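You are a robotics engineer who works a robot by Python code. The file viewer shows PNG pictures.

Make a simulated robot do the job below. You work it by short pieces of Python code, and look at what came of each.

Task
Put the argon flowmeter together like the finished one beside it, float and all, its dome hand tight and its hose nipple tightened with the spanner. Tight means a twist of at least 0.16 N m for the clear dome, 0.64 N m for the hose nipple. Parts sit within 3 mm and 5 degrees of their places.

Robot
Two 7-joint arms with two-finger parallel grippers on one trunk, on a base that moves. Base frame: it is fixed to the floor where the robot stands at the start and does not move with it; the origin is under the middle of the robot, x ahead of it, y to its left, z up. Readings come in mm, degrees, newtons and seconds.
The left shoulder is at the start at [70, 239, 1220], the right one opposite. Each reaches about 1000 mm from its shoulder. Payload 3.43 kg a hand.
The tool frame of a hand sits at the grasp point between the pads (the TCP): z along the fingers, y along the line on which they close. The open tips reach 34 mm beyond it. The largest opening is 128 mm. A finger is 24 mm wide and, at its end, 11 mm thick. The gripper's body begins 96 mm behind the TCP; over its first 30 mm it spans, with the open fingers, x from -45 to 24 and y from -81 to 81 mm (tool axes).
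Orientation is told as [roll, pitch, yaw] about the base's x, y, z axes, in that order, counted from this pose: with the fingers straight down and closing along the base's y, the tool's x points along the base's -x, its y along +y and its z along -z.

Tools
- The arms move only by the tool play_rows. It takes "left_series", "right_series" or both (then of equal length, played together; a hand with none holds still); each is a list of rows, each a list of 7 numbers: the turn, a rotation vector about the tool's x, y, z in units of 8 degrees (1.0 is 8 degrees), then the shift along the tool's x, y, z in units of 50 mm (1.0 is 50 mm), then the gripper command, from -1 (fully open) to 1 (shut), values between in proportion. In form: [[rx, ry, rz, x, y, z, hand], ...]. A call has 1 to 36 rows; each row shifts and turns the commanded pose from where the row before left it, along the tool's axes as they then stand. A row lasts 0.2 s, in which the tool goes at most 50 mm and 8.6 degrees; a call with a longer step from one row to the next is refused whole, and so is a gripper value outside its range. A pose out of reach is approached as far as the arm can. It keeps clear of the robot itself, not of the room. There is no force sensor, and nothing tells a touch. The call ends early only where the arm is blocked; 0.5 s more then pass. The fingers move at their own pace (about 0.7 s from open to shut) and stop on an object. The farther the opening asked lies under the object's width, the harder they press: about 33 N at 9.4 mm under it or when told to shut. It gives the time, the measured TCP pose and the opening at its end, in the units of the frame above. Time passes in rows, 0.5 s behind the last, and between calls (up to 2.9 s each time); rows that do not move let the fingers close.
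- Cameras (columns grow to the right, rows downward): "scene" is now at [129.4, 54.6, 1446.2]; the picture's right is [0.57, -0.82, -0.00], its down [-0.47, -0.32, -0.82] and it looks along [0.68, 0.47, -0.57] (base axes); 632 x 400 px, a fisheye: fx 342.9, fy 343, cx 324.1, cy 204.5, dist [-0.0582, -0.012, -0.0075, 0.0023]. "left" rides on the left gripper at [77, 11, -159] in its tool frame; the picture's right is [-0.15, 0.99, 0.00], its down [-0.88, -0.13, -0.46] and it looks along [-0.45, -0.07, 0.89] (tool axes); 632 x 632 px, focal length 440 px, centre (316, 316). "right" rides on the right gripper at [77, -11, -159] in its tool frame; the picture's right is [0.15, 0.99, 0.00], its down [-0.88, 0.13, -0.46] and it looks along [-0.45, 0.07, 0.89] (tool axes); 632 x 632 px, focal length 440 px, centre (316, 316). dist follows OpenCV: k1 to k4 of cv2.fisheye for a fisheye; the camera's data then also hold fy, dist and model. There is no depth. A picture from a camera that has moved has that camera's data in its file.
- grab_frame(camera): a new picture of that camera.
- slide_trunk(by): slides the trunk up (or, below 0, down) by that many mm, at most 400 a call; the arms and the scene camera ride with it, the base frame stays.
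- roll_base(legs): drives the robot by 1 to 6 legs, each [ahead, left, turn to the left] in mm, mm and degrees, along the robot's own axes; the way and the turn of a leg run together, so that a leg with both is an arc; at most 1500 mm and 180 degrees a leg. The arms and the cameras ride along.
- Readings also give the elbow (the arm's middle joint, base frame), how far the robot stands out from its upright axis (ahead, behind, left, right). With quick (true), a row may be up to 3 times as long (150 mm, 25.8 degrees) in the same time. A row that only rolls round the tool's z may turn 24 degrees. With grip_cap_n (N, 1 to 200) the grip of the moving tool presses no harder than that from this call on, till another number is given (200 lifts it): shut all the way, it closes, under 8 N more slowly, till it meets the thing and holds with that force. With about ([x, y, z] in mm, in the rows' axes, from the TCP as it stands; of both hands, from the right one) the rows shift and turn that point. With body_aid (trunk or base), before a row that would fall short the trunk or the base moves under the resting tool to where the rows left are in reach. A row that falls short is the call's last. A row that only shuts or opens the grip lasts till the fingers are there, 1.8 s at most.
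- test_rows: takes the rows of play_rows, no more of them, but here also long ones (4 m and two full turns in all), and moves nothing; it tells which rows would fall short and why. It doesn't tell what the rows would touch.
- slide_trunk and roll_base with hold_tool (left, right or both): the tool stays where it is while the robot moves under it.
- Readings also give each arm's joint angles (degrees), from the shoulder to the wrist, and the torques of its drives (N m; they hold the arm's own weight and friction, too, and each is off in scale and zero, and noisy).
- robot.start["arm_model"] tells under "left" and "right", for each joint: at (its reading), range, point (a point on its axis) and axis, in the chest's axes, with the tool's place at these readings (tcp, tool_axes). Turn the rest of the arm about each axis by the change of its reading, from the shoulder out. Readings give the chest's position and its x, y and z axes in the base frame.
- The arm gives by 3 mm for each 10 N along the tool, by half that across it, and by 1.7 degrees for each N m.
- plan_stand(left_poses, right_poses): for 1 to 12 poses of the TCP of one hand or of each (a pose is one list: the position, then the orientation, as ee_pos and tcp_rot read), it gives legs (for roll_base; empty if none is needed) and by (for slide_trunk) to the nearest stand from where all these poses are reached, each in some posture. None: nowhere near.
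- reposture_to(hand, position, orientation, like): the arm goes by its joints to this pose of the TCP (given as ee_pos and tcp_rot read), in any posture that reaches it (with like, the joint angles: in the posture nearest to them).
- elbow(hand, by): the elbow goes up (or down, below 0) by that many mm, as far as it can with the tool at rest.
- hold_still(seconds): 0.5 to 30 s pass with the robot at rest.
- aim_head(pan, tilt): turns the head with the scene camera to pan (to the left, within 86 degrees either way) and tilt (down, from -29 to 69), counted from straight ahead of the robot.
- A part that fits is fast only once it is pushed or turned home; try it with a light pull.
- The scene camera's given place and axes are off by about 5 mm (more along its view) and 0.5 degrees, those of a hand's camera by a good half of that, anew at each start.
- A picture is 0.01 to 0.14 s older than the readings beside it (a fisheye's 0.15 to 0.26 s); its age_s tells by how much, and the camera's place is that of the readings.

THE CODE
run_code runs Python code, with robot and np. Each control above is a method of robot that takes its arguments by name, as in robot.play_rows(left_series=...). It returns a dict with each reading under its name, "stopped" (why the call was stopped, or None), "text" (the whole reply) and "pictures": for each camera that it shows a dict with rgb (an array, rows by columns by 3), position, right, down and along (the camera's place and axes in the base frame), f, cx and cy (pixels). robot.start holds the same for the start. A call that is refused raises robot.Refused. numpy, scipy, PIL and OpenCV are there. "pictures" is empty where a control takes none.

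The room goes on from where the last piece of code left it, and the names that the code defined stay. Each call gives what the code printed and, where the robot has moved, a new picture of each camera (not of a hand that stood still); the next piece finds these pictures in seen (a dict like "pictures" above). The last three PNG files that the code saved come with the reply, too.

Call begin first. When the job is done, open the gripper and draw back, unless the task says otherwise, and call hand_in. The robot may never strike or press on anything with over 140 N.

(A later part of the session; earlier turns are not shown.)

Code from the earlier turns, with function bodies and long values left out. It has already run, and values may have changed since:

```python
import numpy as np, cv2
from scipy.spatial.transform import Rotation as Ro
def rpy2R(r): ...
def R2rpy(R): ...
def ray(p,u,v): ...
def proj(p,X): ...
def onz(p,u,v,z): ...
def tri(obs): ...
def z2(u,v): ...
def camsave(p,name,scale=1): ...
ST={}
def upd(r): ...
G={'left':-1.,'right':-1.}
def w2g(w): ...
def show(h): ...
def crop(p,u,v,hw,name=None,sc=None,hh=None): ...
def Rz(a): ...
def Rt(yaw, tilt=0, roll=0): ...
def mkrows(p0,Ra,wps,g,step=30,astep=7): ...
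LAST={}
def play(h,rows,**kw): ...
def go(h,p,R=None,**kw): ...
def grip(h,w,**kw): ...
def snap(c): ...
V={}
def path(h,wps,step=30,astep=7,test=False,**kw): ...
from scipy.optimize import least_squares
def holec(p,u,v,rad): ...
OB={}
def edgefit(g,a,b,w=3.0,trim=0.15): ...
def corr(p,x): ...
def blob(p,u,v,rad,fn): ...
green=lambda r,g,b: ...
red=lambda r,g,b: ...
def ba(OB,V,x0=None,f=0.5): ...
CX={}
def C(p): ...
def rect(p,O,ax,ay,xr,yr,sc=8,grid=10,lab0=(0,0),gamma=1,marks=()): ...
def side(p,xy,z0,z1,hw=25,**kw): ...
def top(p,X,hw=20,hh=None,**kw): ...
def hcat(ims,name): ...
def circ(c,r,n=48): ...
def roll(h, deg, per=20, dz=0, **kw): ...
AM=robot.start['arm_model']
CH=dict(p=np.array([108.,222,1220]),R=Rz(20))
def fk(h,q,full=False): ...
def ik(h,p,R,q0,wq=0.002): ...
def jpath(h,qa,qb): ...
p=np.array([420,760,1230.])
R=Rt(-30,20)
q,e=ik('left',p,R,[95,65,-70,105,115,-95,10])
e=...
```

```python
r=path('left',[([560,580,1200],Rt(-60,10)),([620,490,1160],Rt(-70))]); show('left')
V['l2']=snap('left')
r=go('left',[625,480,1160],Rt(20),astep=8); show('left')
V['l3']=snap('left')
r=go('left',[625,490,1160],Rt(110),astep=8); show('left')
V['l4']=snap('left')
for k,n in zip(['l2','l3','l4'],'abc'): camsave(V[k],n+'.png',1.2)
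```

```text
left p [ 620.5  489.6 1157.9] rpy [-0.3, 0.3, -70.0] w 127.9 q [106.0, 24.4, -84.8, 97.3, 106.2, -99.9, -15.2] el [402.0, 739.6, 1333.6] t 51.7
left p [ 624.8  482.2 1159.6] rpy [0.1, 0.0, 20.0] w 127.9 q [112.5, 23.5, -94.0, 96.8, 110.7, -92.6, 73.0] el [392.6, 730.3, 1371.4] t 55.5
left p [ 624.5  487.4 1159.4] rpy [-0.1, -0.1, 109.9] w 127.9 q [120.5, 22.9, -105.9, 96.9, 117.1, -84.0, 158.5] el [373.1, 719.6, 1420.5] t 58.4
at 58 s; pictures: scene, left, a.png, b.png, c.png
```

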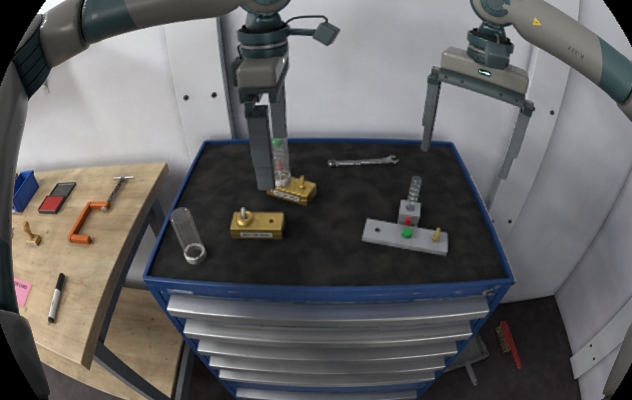

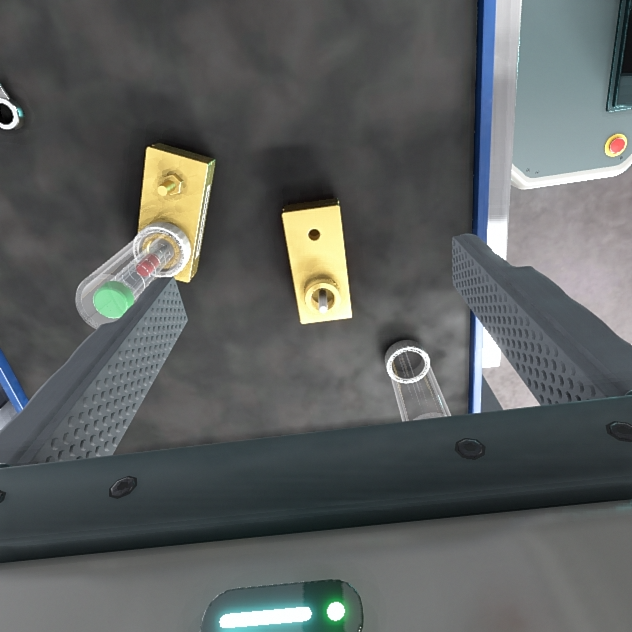

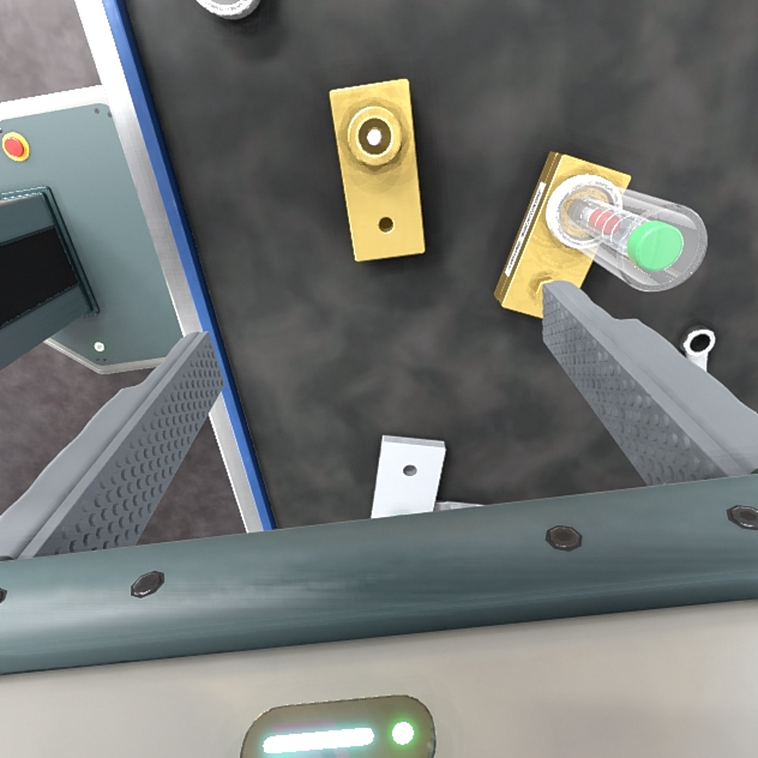

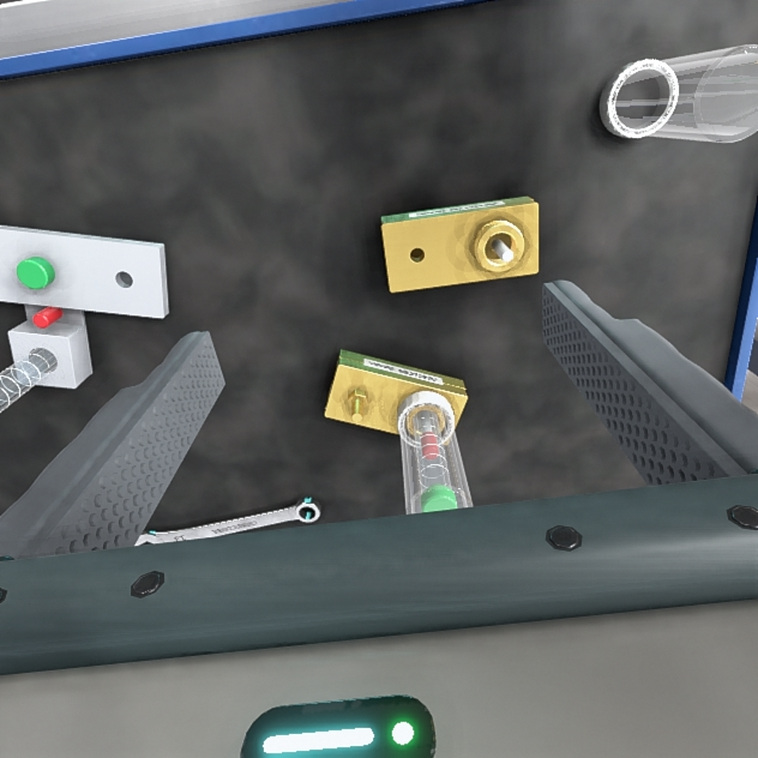

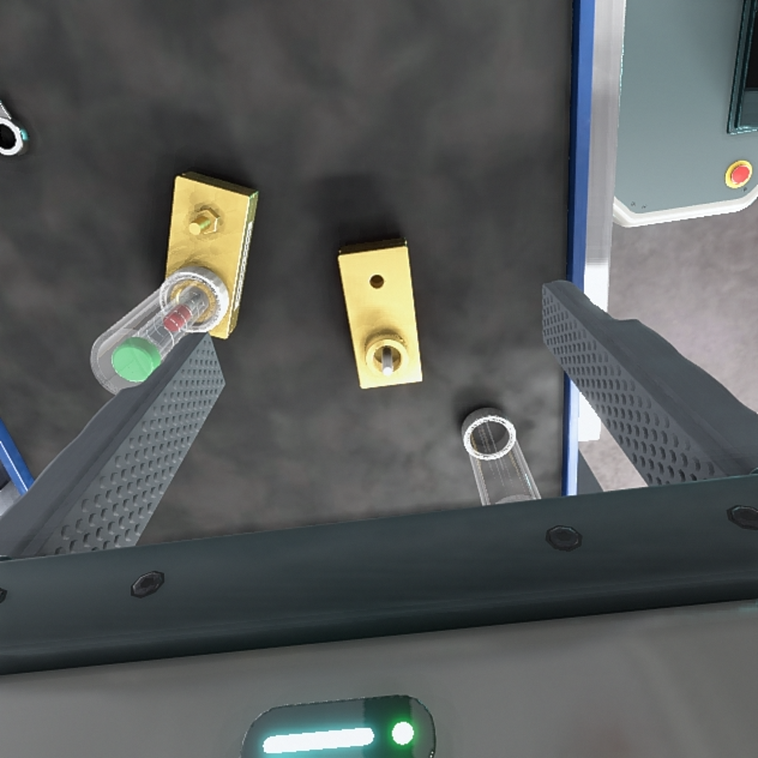

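```python
r=roll('left',180); show('left')
r=path('left',[([600,660,1190],Rt(-80,20)),([590,675,1120],Rt(-82,42))]); show('left')
V['l5']=snap('left')
for k in ['l1','l2','l3','l4','l5']: OB['bh'][k]=holec(V[k],*proj(V[k],[622.8,508,985]),13)
for k in ['l2','l3','r8']: OB['rh'][k]=holec(V[k],*proj(V[k],[682.3,319.2,969.2]),13)
for k in ['l1','l3','r8']: OB['cap'][k]=blob(V[k],*proj(V[k],[686.8,264.6,975]),26,green)
for k in ['l2','l4']: OB['mcap'][k]=blob(V[k],*proj(V[k],[733.5,540,1087]),36,green)
def ba2(OB,V,f=0.5):
    names=list(OB);X0=[tri([(V[k],o[0],o[1]) for k,o in OB[n].items()])[0] for n in names]
    def res(x):
        out=[];Cc={k:corr(V[k],np.r_[x[:6] if V[k]['hand']=='right' else x[6:12],-0.5]) for k in V if any(k in OB[n] for n in names)}
        for i,n in enumerate(names):
            for k,o in OB[n].items(): out+=list(proj(Cc[k],x[12+3*i:15+3*i])-o[:2])
        return np.r_[out,x[:3]/3*f,x[3:6]/.4*f,x[6:9]/3*f,x[9:12]/.4*f]
    s_=least_squares(res,np.r_[np.zeros(12),np.ravel(X0)],loss='soft_l1',f_scale=.7)
    print('cam',s_.x[:6],s_.x[6:12]);j=0
    for i,n in enumerate(names):
        print(n,s_.x[12+3*i:15+3*i],{k:tuple(np.round(s_.fun[j+2*m:j+2*m+2],1).tolist()) for m,k in enumerate(OB[n])});j+=2*len(OB[n])
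    return np.r_[s_.x[:6],-0.5],np.r_[s_.x[6:12],-0.5]
CX['right'],CX['left']=ba2(OB,V)
for k in V:
    p=V[k]
    if 'tR' in p: R=p['tR'];print(k,R.T@(p['position']-p['tp']),R.T@p['right']*100,R.T@p['along']*100)
```

```text
left p [ 627.   489.8 1159.6] rpy [-0.1, -0.4, -70.2] w 127.9 q [105.8, 24.3, -84.5, 96.7, 105.8, -99.6, -15.8] el [396.8, 736.8, 1333.8] t 60.7
left p [ 587.8  676.2 1121.5] rpy [0.2, -42.0, -81.6] w 127.9 q [85.4, 54.0, -70.3, 88.2, 124.8, -87.7, -63.7] el [230.7, 869.9, 1210.1] t 63.6
cam [ 0.92 -1.85 -0.08  0.05 -0.19  0.14] [ 2.   -0.55 -0.75  0.29 -0.01 -0.2 ]
rh [682.04 319.24 969.53] {'r0': (0.0, 0.1), 'r1': (-0.1, -0.1), 'r2': (0.6, -0.1), 'r4': (-0.3, 0.0), 'r5': (-1.0, -0.3), 'r6': (0.3, -0.4), 'r7': (0.9, 0.3), 'l2': (-0.1, -0.2), 'l3': (-0.0, 0.8), 'r8': (-0.1, 1.0)}
bh [622.37 507.9  985.32] {'r0': (0.4, 0.3), 'r1': (-0.1, -0.3), 'r3': (1.2, 0.0), 'r4': (0.1, -0.2), 'r5': (-1.0, -0.1), 'r6': (0.2, -0.3), 'r7': (1.2, 0.6), 'l1': (-0.3, 0.4), 'l2': (0.6, -0.7), 'l3': (-0.3, 1.7), 'l4': (-0.7, -0.6), 'l5': (0.5, -0.2)}
cap [686.58 264.64 975.84] {'r0': (0.1, -0.1), 'r1': (-0.0, -0.4), 'r2': (0.4, 0.5), 'r4': (-0.3, -0.1), 'r5': (-1.0, -0.4), 'r6': (-0.1, -0.7), 'l1': (-0.3, -0.8), 'l3': (0.1, 0.4), 'r8': (-0.5, 0.7)}
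mcap [ 733.41  540.4  1087.73] {'r0': (1.0, 0.2), 'r3': (-0.7, 0.1), 'r5': (-0.5, -0.1), 'l2': (0.2, -0.0), 'l4': (0.1, -0.1)}
r1 [  75.65  -11.47 -157.45] [14.66 98.92 -0.14] [-45.14   6.81  88.98]
r2 [  77.86  -11.1  -157.42] [14.6  98.93  0.15] [-45.3    6.54  88.91]
r3 [  75.79  -13.76 -159.23] [14.7  98.91 -0.07] [-44.96   6.75  89.07]
r4 [  76.18  -12.28 -158.02] [14.82 98.9  -0.08] [-44.83   6.79  89.13]
r5 [  76.46   -9.61 -159.52] [14.72 98.91 -0.06] [-44.94   6.75  89.08]
r6 [  79.03  -11.64 -158.76] [14.69 98.93  0.16] [-45.2    6.57  88.96]
r7 [  77.95  -12.77 -158.86] [14.48 98.95  0.05] [-45.07   6.55  89.02]
r8 [  76.46  -11.06 -160.32] [14.77 98.9   0.13] [-45.11   6.62  89.  ]
l1 [  76.68   11.34 -160.17] [-14.58  98.92  -0.11] [-45.24  -6.57  88.95]
l2 [  75.95   11.5  -159.57] [-14.68  98.92  -0.01] [-45.    -6.67  89.05]
l3 [  77.4    11.   -159.08] [-14.57  98.93   0.01] [-45.03  -6.64  89.04]
l4 [  75.66    9.98 -159.85] [-14.61  98.92   0.1 ] [-44.95  -6.74  89.07]
l5 [  77.52   11.35 -158.17] [-14.67  98.92   0.03] [-44.95  -6.7   89.08]
at 64 s; pictures: scene, left
```

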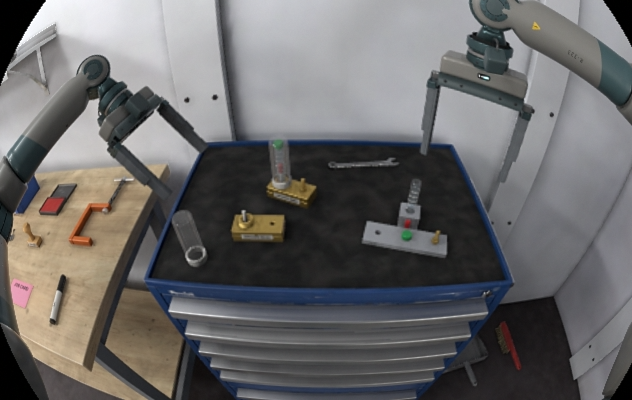

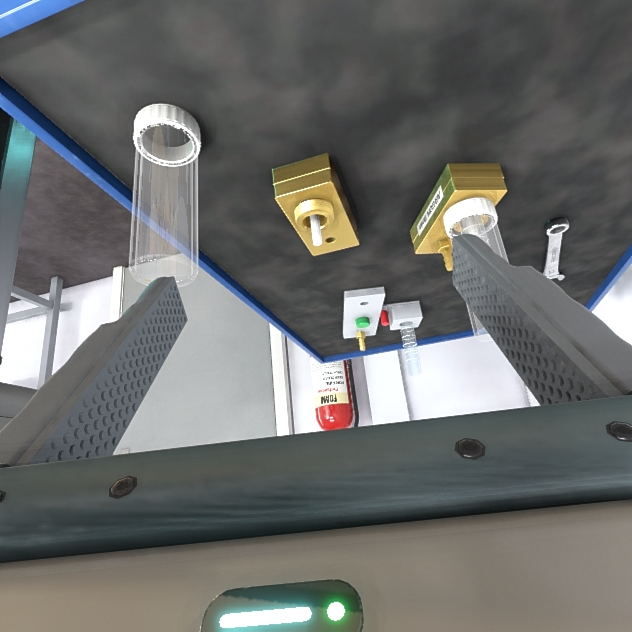

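```python
MT={}
for h,sg in(('right',-1),('left',1)):
    rt=np.array([-sg*0.1468,0.9892,0]);al=np.array([-0.4505,-sg*0.0668,0.8903]);rt/=np.linalg.norm(rt);al-=rt*(al@rt);al/=np.linalg.norm(al)
    MT[h]=(np.array([77,sg*11.4,-159.]),np.stack([rt,np.cross(al,rt),al],1))
def snap(c):
    r=robot.grab_frame(camera=c); p=dict(r['pictures'][c]); upd(r)
    if c in('left','right'):
        M=np.stack([p['right'],p['down'],p['along']],1);U,_,Vt=np.linalg.svd(M);M=U@Vt
        R=M@MT[c][1].T;p['tR']=R;p['tp']=p['position']-R@MT[c][0];p['hand']=c;p['w']=ST[c]['w']
        ST[c]['p']=p['tp'].copy();ST[c]['R']=R.copy();ST[c]['rpy']=np.round(R2rpy(R),2)
    return p
def sync(h): return snap(h)
hcat([top(V[k],[742,267.5,1059],16,sc=10,grid=5) for k in ['r1','r4','r6','r8']],'a.png')
hcat([top(V[k],[714,267,985],12,sc=13,grid=5) for k in ['r1','r4','r6','r8']],'b.png')
hcat([top(V[k],[693,209,998.5],12,sc=13,grid=5) for k in ['r1','r5','r6','r8']],'c.png')
```

```text
at 64 s; pictures: a.png, b.png, c.png
```

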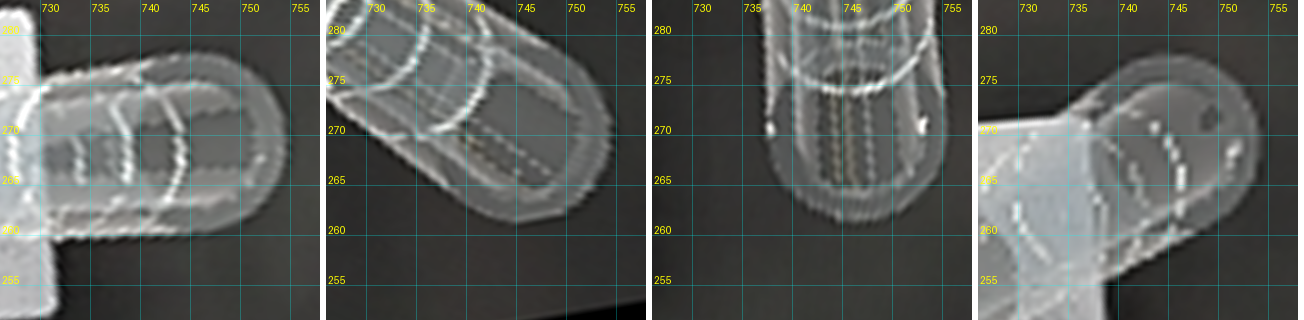

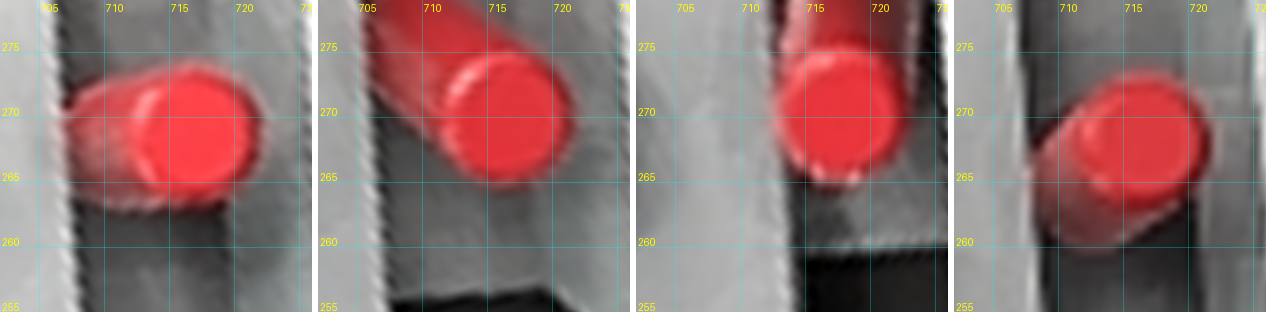

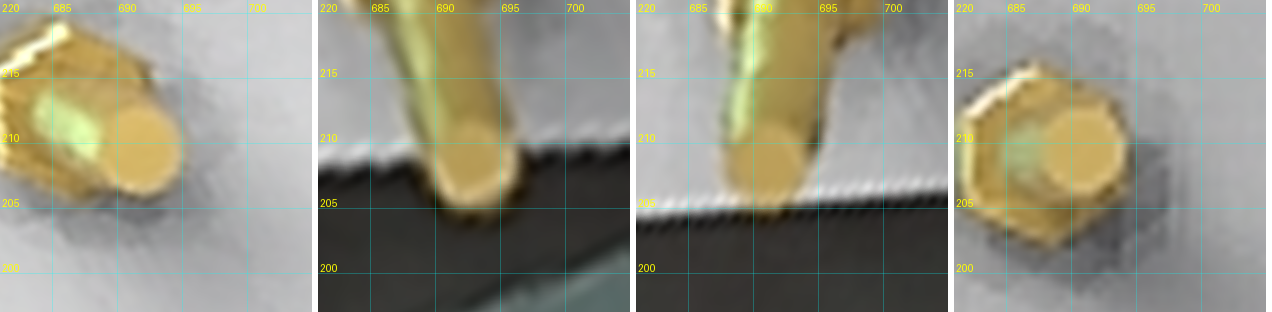

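```python
def fine(h,p,R,n=3,tol=0.35,step=20):
    p=np.array(p,float)
    for i in range(n):
        v=snap(h);e=p-ST[h]['p'];a=np.degrees(np.linalg.norm(Ro.from_matrix(R@ST[h]['R'].T).as_rotvec()))
        if np.linalg.norm(e)<tol and a<0.2: break
        go(h,p,R,step=step)
    else: v=snap(h)
    print('fine',i,ST[h]['p'],ST[h]['rpy'],'w',ST[h]['w']); return v
G['right']=w2g(44)
TUBE=np.array([745.6,269.3,1057.5])
sync('right')
go('right',[745.6,269.3,1110],Rt(5))
for i in range(3):
    v=snap('right');print(ST['right']['p'],ST['right']['rpy'],LAST['r']['right_ee_pos'])
    go('right',[745.6,269.3,1110],Rt(5))
v=snap('right');print(ST['right']['p'],ST['right']['rpy'],LAST['r']['right_ee_pos'])
V['r9']=v
hcat([top(v,[745.6,269.3,1057.5],25,sc=12,grid=5,marks=[circ(TUBE,9)]),top(v,[745.6,269.3,1076],40,sc=8,grid=5)],'a.png')
```

```text
[ 745.7   269.12 1109.58] [-0.29 -0.18  4.94] [744.0, 269.5, 1111.2]
[ 745.04  270.54 1108.82] [0.1  0.07 4.85] [743.9, 269.9, 1111.5]
[ 746.38  269.33 1112.08] [0.07 0.02 5.45] [745.5, 269.2, 1111.5]
[ 744.8   268.6  1109.02] [-0.04  0.13  4.91] [744.2, 268.2, 1109.9]
at 67 s; pictures: scene, right, a.png
```

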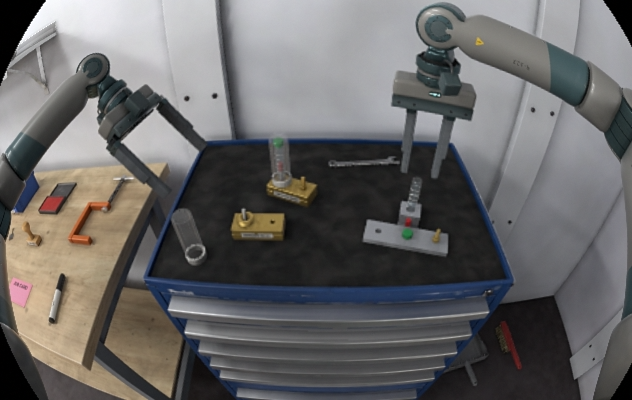

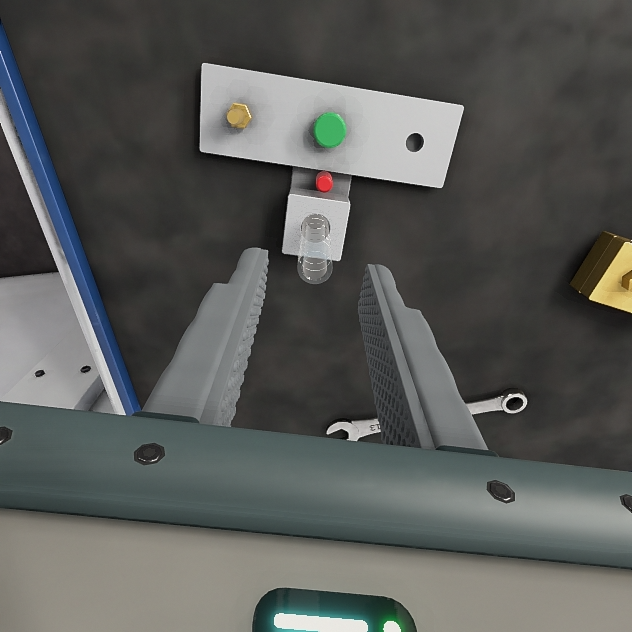

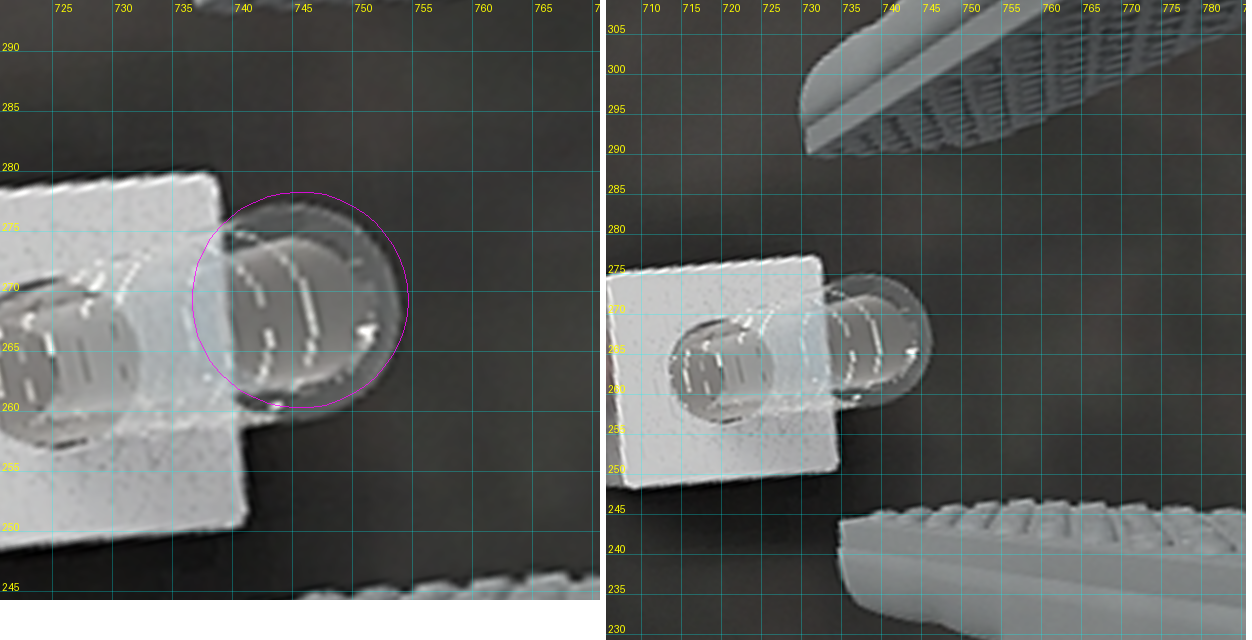

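```python
RH=np.array([682.04,319.24,969.5])
for d in [(0,0,0),(0,0,0),(1,0,0),(-1,0,0),(0,1,0),(0,-1,0),(0,0,-2),(0,0,2),(0,0,0)]:
    r=play('right',[[0,0,0,d[0]/50,d[1]/50,d[2]/50,G['right']]])
    v=snap('right');pp=proj(C(v),RH);hc=holec(v,*pp,14)
    print(d,r['right_ee_pos'],r['right_tcp_rot'],ST['right']['p'],ST['right']['rpy'],'pred',pp,'seen',np.array(hc),r['chest position'])
```

```text
(0, 0, 0) [744.1, 268.3, 1110.0] [0.1, 0.0, 5.0] [ 744.71  268.73 1109.13] [-0.03  0.12  4.92] pred [415.48 144.41] seen [414.02 142.16  18.63] [108.7, 224.2, 1220.9]
(0, 0, 0) [744.2, 268.3, 1110.0] [0.1, 0.0, 5.0] [ 744.71  268.65 1109.13] [-0.03  0.12  4.92] pred [415.62 144.46] seen [414.03 142.15  18.61] [108.7, 224.1, 1220.9]
(1, 0, 0) [742.6, 269.3, 1109.4] [0.1, 0.0, 5.0] [ 744.26  269.02 1109.4 ] [0.1  0.16 4.92] pred [414.13 145.06] seen [413.16 144.16  18.55] [108.7, 224.2, 1220.9]
(-1, 0, 0) [744.6, 269.6, 1110.6] [0.1, 0.0, 5.0] [ 744.28  268.29 1110.78] [0.04 0.17 4.82] pred [414.93 144.96] seen [413.88 142.59  18.61] [108.7, 224.1, 1220.9]
(0, 1, 0) [745.3, 270.2, 1111.3] [0.1, 0.0, 5.0] [ 745.29  270.19 1110.9 ] [0.08 0.09 4.86] pred [412.54 142.29] seen [412.92 142.18  18.64] [108.7, 224.1, 1220.9]
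(0, -1, 0) [744.3, 269.3, 1110.5] [0.1, 0.0, 5.0] [ 744.51  268.85 1110.05] [0.02 0.04 4.96] pred [414.84 144.27] seen [413.35 143.3   18.61] [108.7, 224.1, 1220.9]
(0, 0, -2) [744.6, 268.3, 1111.7] [0.1, 0.0, 5.0] [ 745.41  268.67 1112.51] [0.03 0.22 4.98] pred [414.58 143.19] seen [413.46 142.13  18.54] [108.7, 224.1, 1220.9]
(0, 0, 2) [743.7, 269.8, 1110.3] [0.1, 0.0, 5.0] [ 744.69  269.08 1110.99] [0.04 0.09 4.94] pred [414.14 143.85] seen [414.15 143.25  18.62] [108.7, 224.1, 1220.9]
(0, 0, 0) [743.6, 269.7, 1110.2] [0.1, 0.0, 5.0] [ 744.57  268.97 1110.99] [0.04 0.09 4.94] pred [414.23 144.1 ] seen [414.31 143.61  18.64] [108.7, 224.1, 1220.9]
at 71 s; pictures: scene
```

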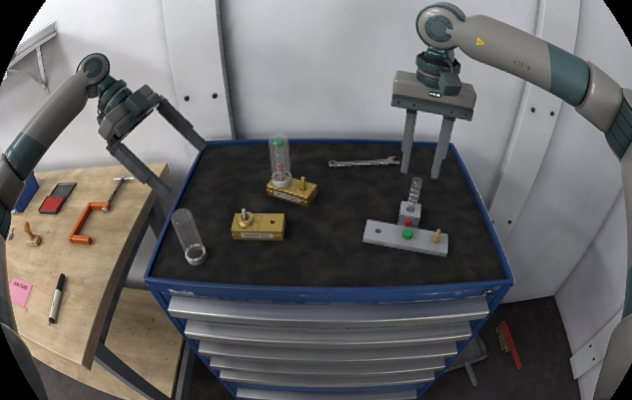

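```python
def snap(c):
    r=robot.grab_frame(camera=c); p=dict(r['pictures'][c]); upd(r)
    if c in('left','right'):
        M=np.stack([p['right'],p['down'],p['along']],1);U,_,Vt=np.linalg.svd(M);M=U@Vt
        R=M@MT[c][1].T;tp=p['position']-R@MT[c][0]
        # blend the two noisy readings of the same pose
        R=Ro.from_matrix(np.stack([R,ST[c]['R']])).mean().as_matrix();tp=(tp+ST[c]['p'])/2
        M=R@MT[c][1];p['right'],p['down'],p['along']=M[:,0],M[:,1],M[:,2];p['position']=tp+R@MT[c][0]
        p['tR']=R;p['tp']=tp;p['hand']=c;p['w']=ST[c]['w']
        ST[c]['p']=tp.copy();ST[c]['R']=R.copy();ST[c]['rpy']=np.round(R2rpy(R),2)
    return p
def rel(h,d,step=20,**kw):
    d=np.array(d,float);n=int(max(1,np.ceil(np.linalg.norm(d)/step-1e-6)));t=ST[h]['R'].T@d/n/50
    return play(h,[[0,0,0,*map(float,t),G[h]]]*n,**kw)
rel('right',[0.3,0,-53],step=12)
v=snap('right');show('right')
hcat([top(v,[745.6,269.3,1057.5],25,sc=12,grid=5,marks=[circ(v['tp'],9)]),crop(v,316,310,80,sc=4)],'a.png')
```

```text
right p [ 744.4   269.24 1056.38] rpy [0.11 0.06 4.93] w 44.2 q [101.7, 35.2, -95.5, 98.8, -80.4, 89.7, -101.9] el [669.4, -67.3, 1294.3] t None
at 73 s; pictures: scene, right, a.png
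```

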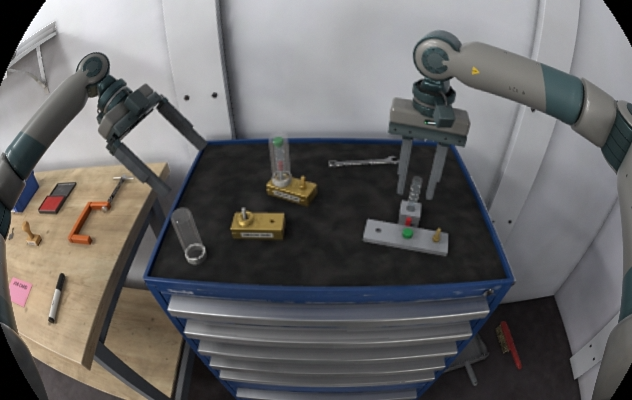

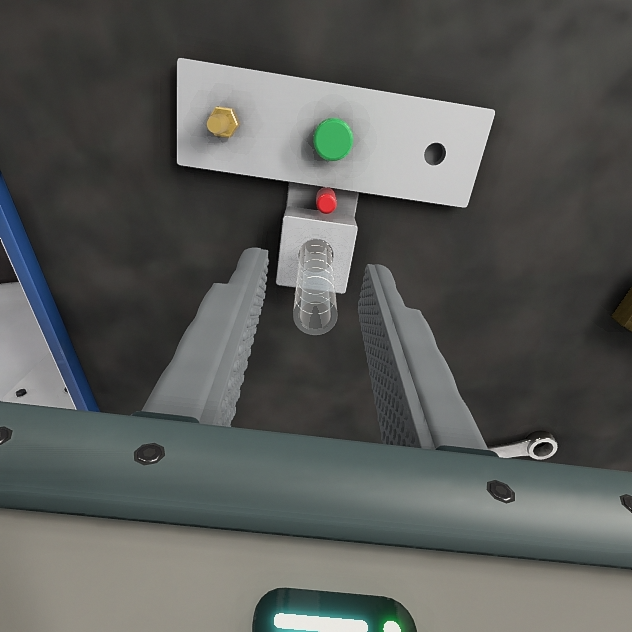

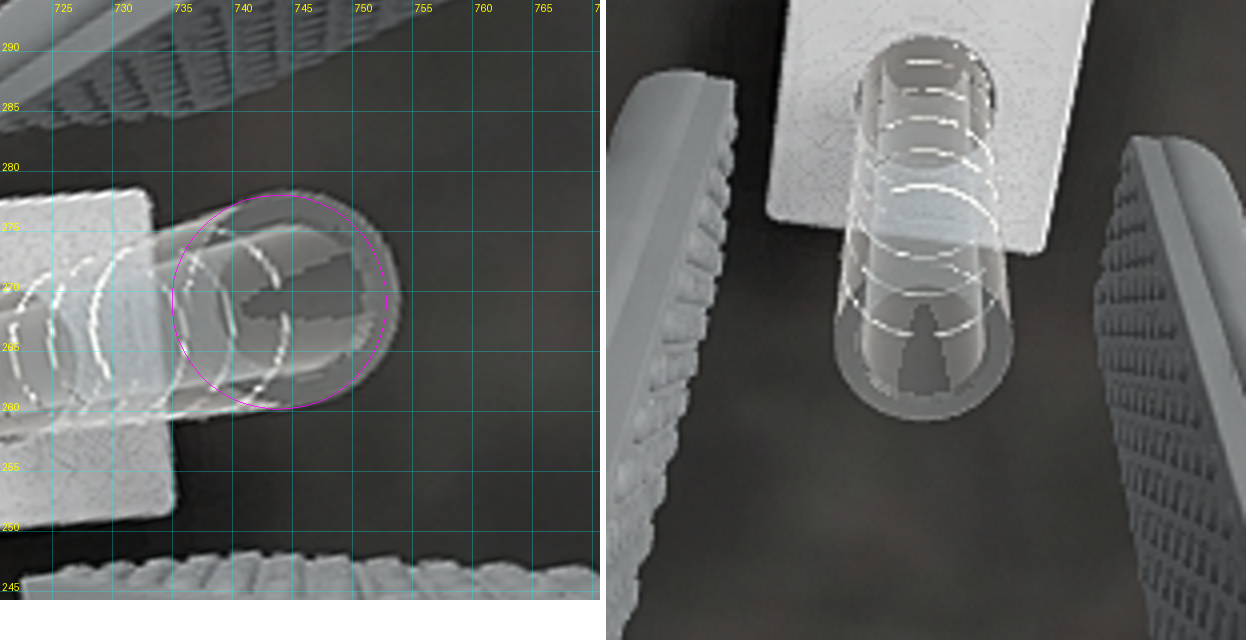

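```python
rel('right',[0.6,0,0])
r=grip('right',0,grip_cap_n=12); print(r['right_grip_width'])
robot.hold_still(seconds=0.5)
v=snap('right');show('right');V['tg']=v
rel('right',[0,0,15],step=5)
rel('right',[0,0,65],step=15)
v2=snap('right');show('right')
hcat([crop(v,316,290,80,sc=4),crop(v2,316,290,80,sc=4)],'a.png')
```

```text
17.3
right p [ 745.51  268.99 1058.13] rpy [ 0.02 -0.02  5.04] w 17.3 q [101.6, 35.2, -95.4, 98.8, -80.7, 89.8, -101.8] el [665.9, -62.9, 1291.3] t None
right p [ 745.08  269.36 1137.45] rpy [-0.02  0.01  5.02] w 17.3 q [108.0, 34.0, -92.9, 95.0, -74.7, 95.7, -103.6] el [656.3, -57.8, 1334.2] t None
at 79 s; pictures: scene, right, a.png
```

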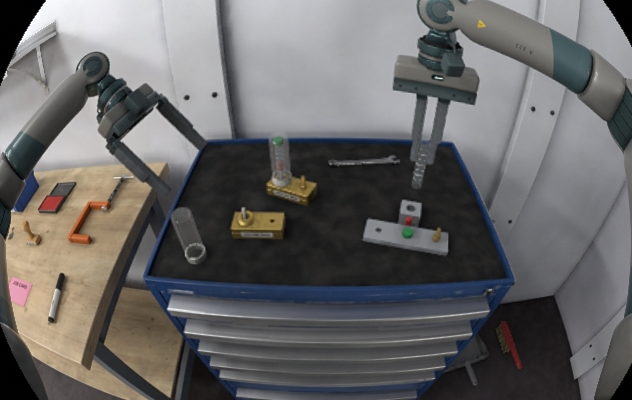

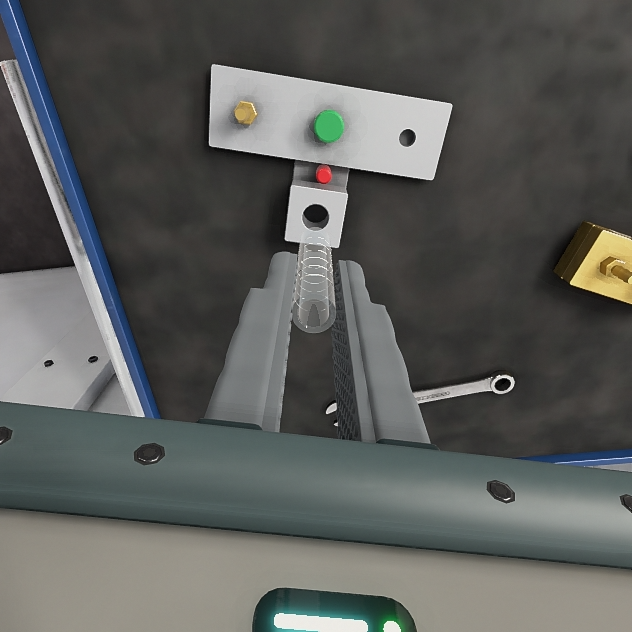

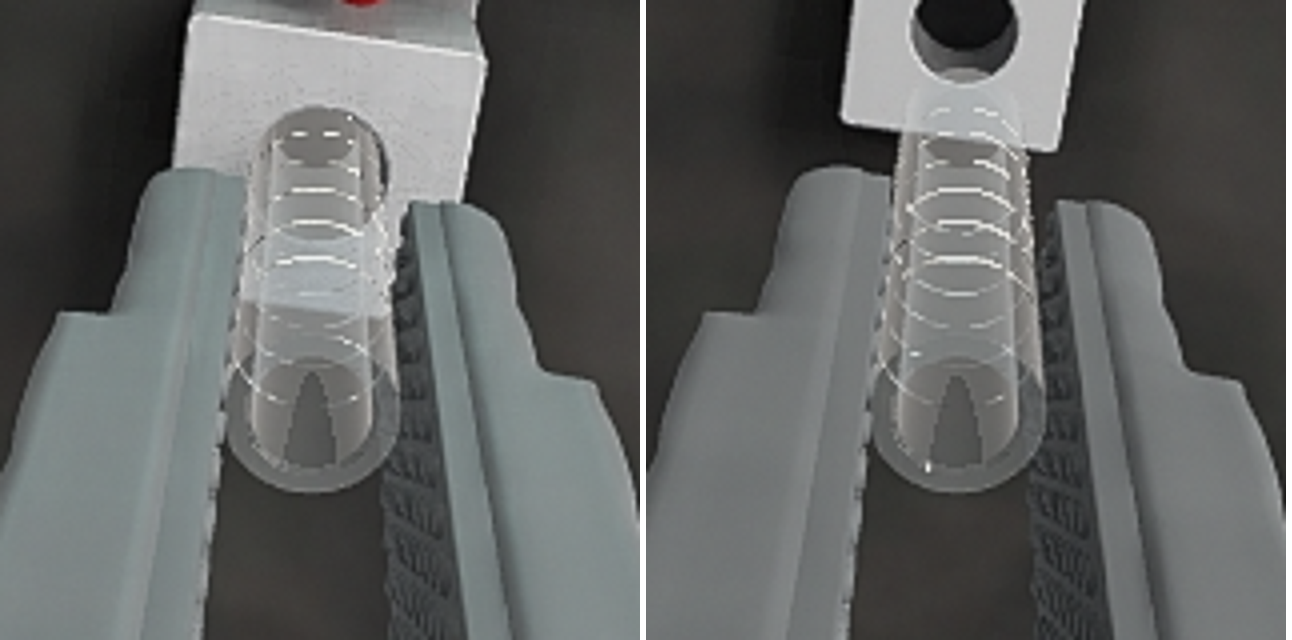

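```python
SOC=np.array([606.4,555.2,997.])
path('right',[([700,330,1160],Rt(5)),([625,450,1160],Rt(5)),([606.4,555.2,1150],Rt(5)),([606.4,555.2,1126],Rt(5),10)],step=25)
vr=snap('right');vl=snap('left');show('right')
def sv(p,xy,z0,z1,hw=20,sc=9,grid=5,**kw): return side(p,xy,z0,z1,hw,sc=sc,grid=grid,**kw)
hcat([sv(vl,SOC,975,1085),sv(vr,SOC,960,1070),sv(V['r3'],SOC,975,1085)],'a.png')
print(C(vl)['position'],C(vr)['position'])
```

```text
right p [ 607.29  556.78 1126.52] rpy [ 0.32 -0.24  5.  ] w 17.3 q [107.1, -3.4, -91.7, 74.0, -73.3, 91.7, -87.5] el [616.2, 213.3, 1344.2] t None
[ 574.94  841.01 1187.5 ] [ 529.15  538.29 1284.35]
at 83 s; pictures: scene, right, a.png
```

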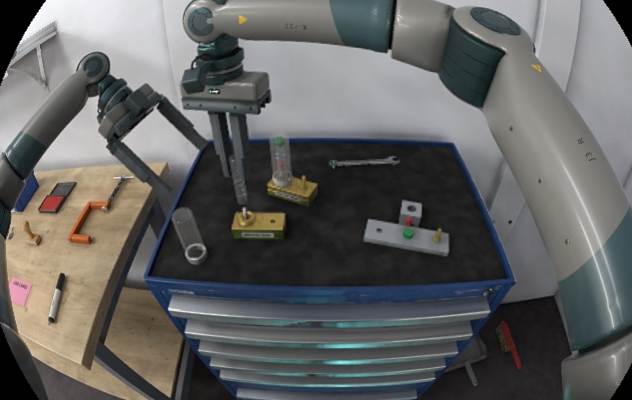

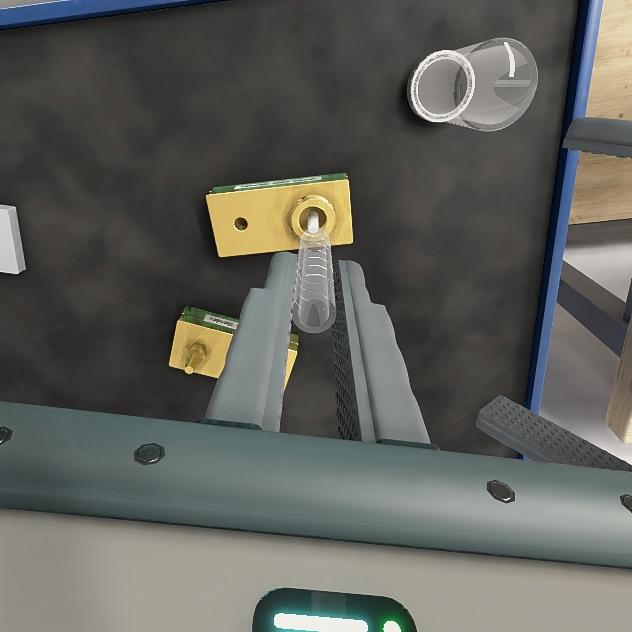

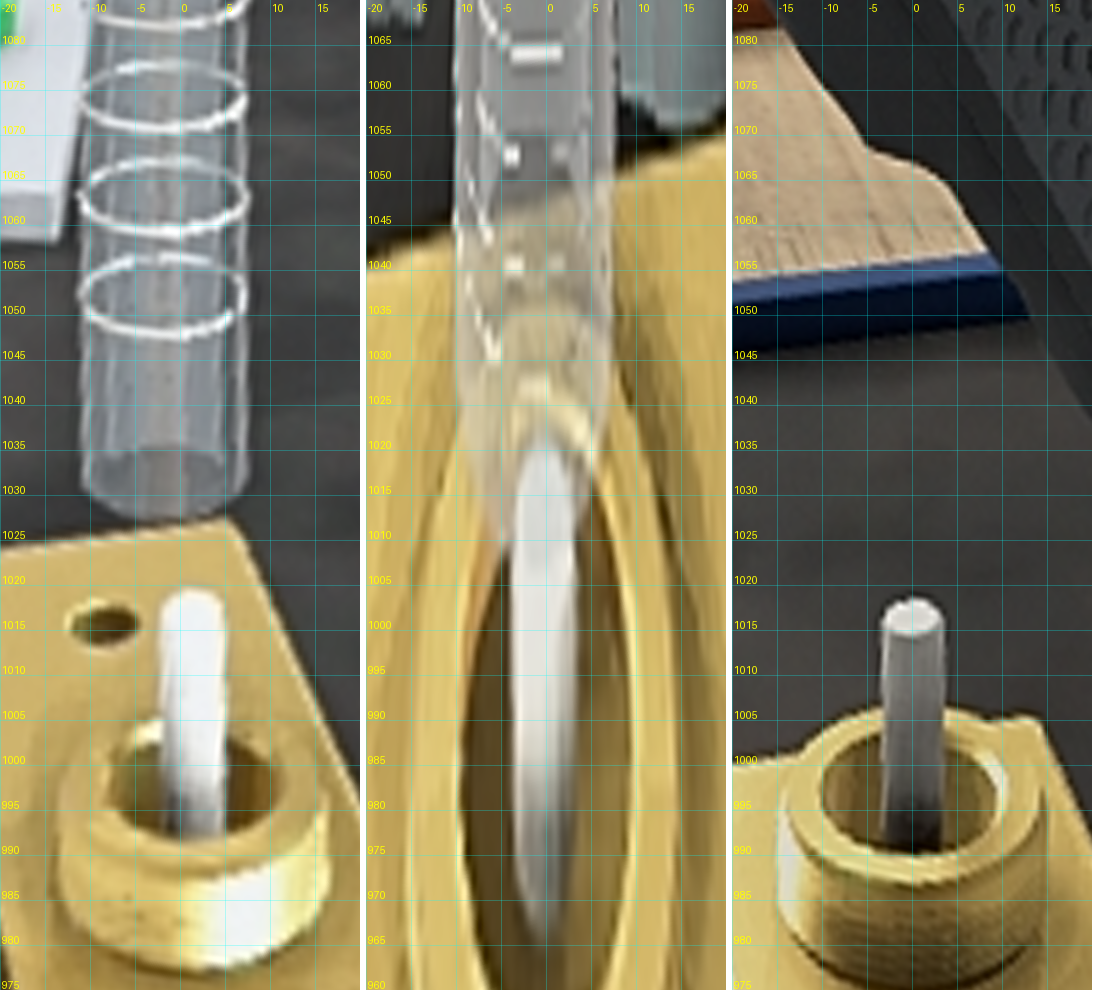

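```python
def lat(p,xy):
    o=C(p)['position'];d=np.array([xy[0]-o[0],xy[1]-o[1]]);d/=np.linalg.norm(d);return np.array([d[1],-d[0]])
def solve2(vl,a,vr,b,xy): return np.linalg.solve(np.stack([lat(vl,xy),lat(vr,xy)]),[a,b])
d=solve2(vl,3.2,vr,1.0,SOC);print(d)
rel('right',[d[0],d[1],-9],step=6)
vr=snap('right');vl=snap('left');show('right')
hcat([sv(vl,SOC,985,1060,16,sc=12),sv(vr,SOC,985,1060,16,sc=12),top(vr,SOC,20,sc=14,grid=5)],'a.png')
```

```text
[-3.03 -1.69]
right p [ 604.93  554.   1117.57] rpy [ 0.37 -0.32  4.98] w 17.3 q [106.5, -3.1, -92.0, 75.3, -73.8, 91.0, -86.6] el [618.1, 209.2, 1341.6] t None
at 84 s; pictures: scene, right, a.png
```

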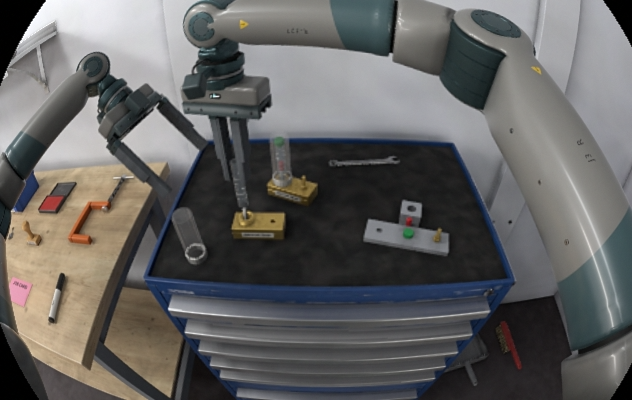

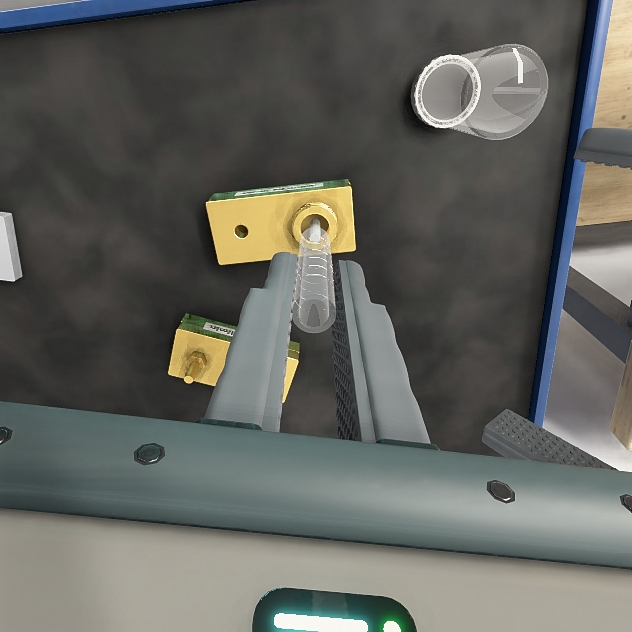

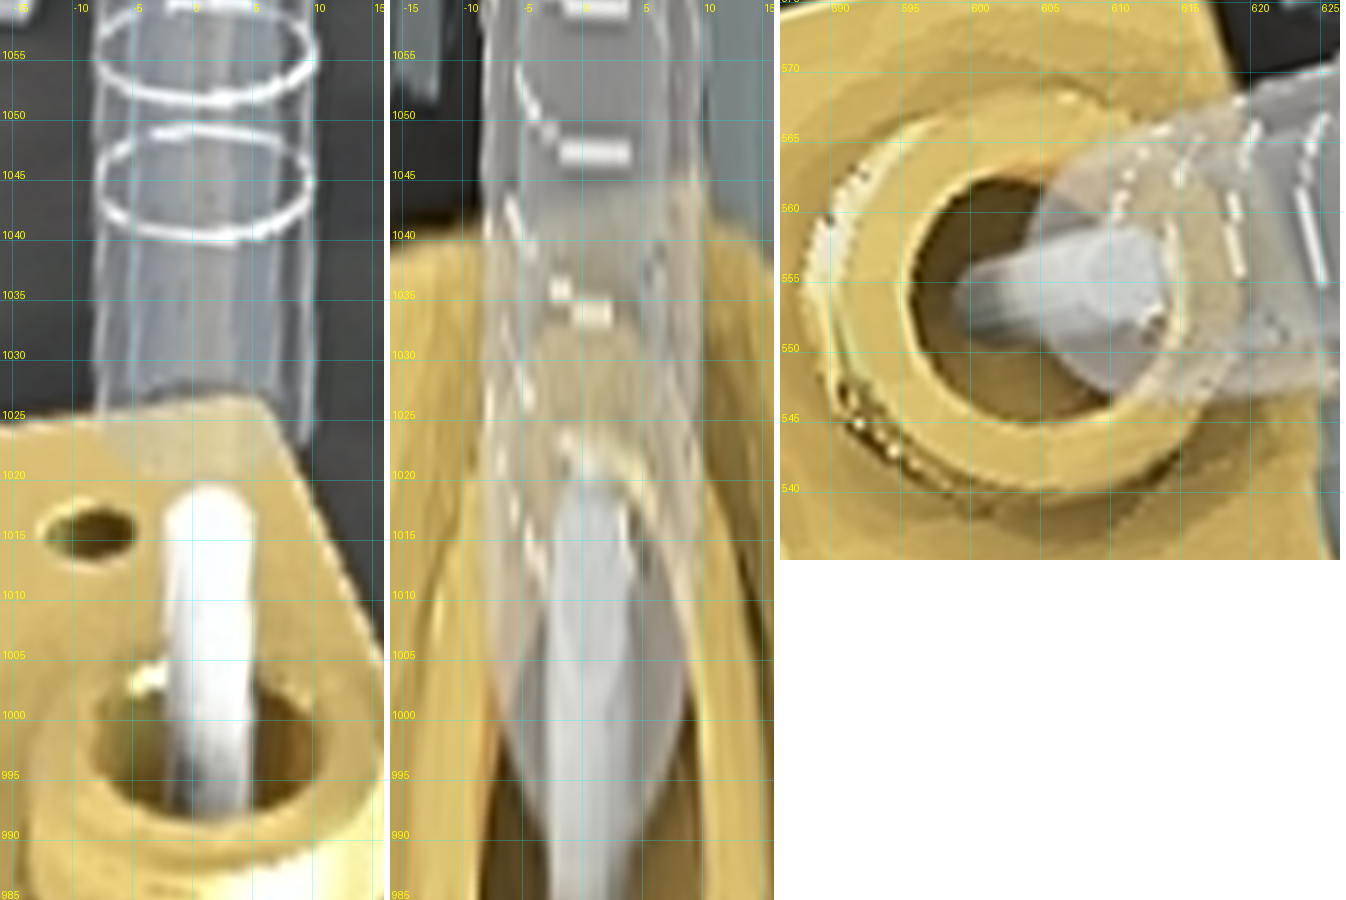

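```python
d=solve2(vl,0.4,vr,-0.2,SOC)
rel('right',[d[0],d[1],-23],step=5)
vr=snap('right');vl=snap('left');show('right')
hcat([sv(vl,SOC,980,1045,16,sc=13),sv(vr,SOC,965,1030,16,sc=13),top(vr,SOC,20,sc=14,grid=5)],'a.png')
```

```text
right p [ 603.54  552.46 1094.91] rpy [ 0.25 -0.21  4.94] w 17.3 q [105.6, -2.7, -94.0, 77.0, -74.2, 88.6, -85.8] el [619.6, 209.6, 1332.3] t None
at 85 s; pictures: scene, right, a.png
```

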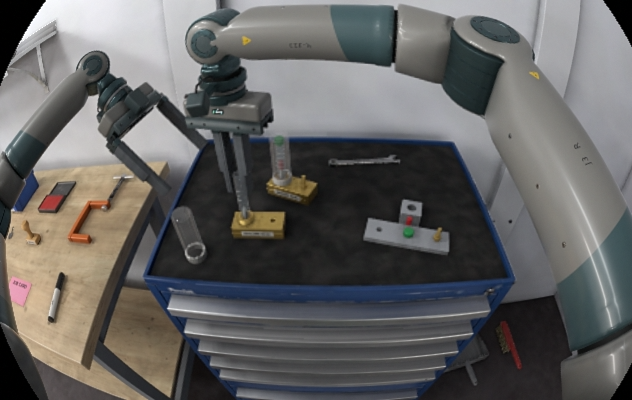

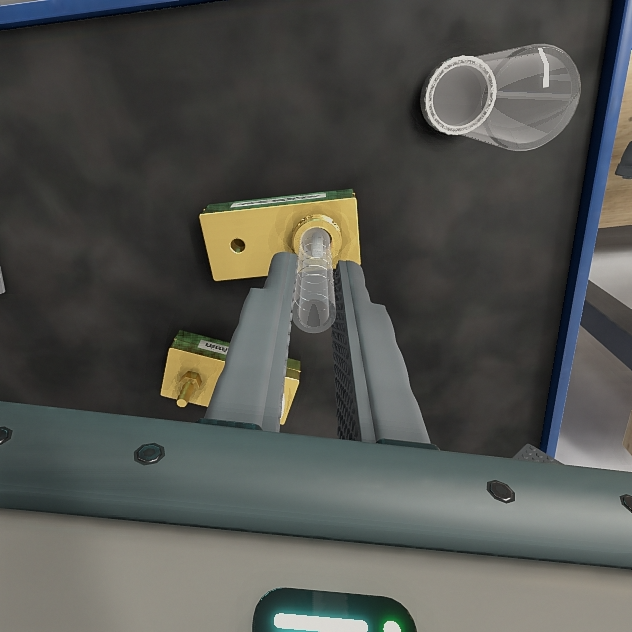

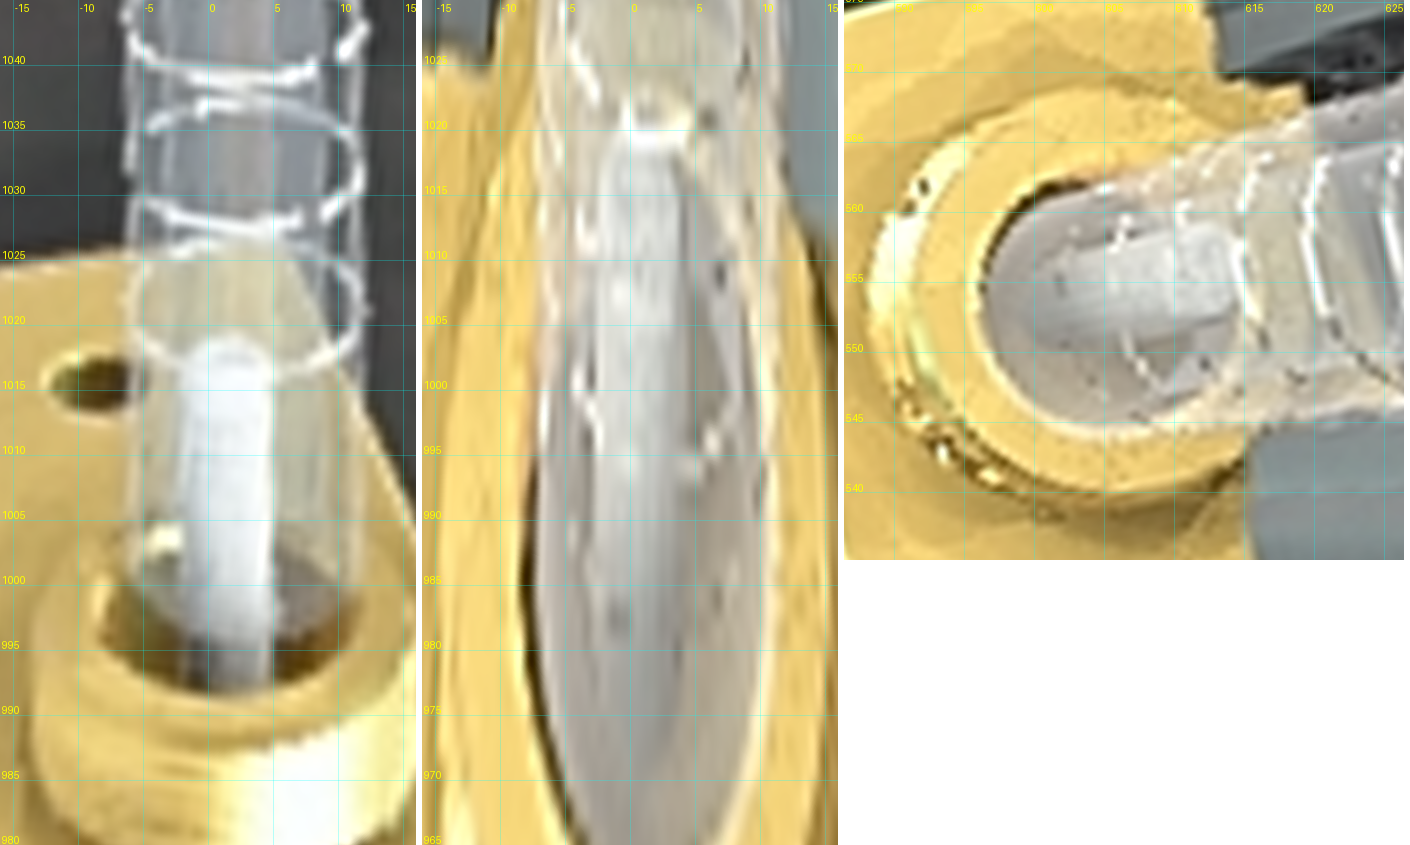

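```python
d=solve2(vl,-1.2,vr,-1.3,SOC);print(d)
rel('right',[d[0],d[1],-1],step=5)
vr=snap('right');vl=snap('left');show('right')
hcat([sv(vl,SOC,980,1045,16,sc=13),sv(vr,SOC,965,1030,16,sc=13),top(vr,SOC,20,sc=14,grid=5)],'a.png')
```

```text
[1.03 1.61]
right p [ 604.67  554.75 1093.14] rpy [ 0.3  -0.22  4.9 ] w 17.3 q [105.5, -2.9, -94.1, 76.5, -74.3, 88.6, -86.1] el [622.4, 212.7, 1329.3] t None
at 86 s; pictures: scene, a.png
```

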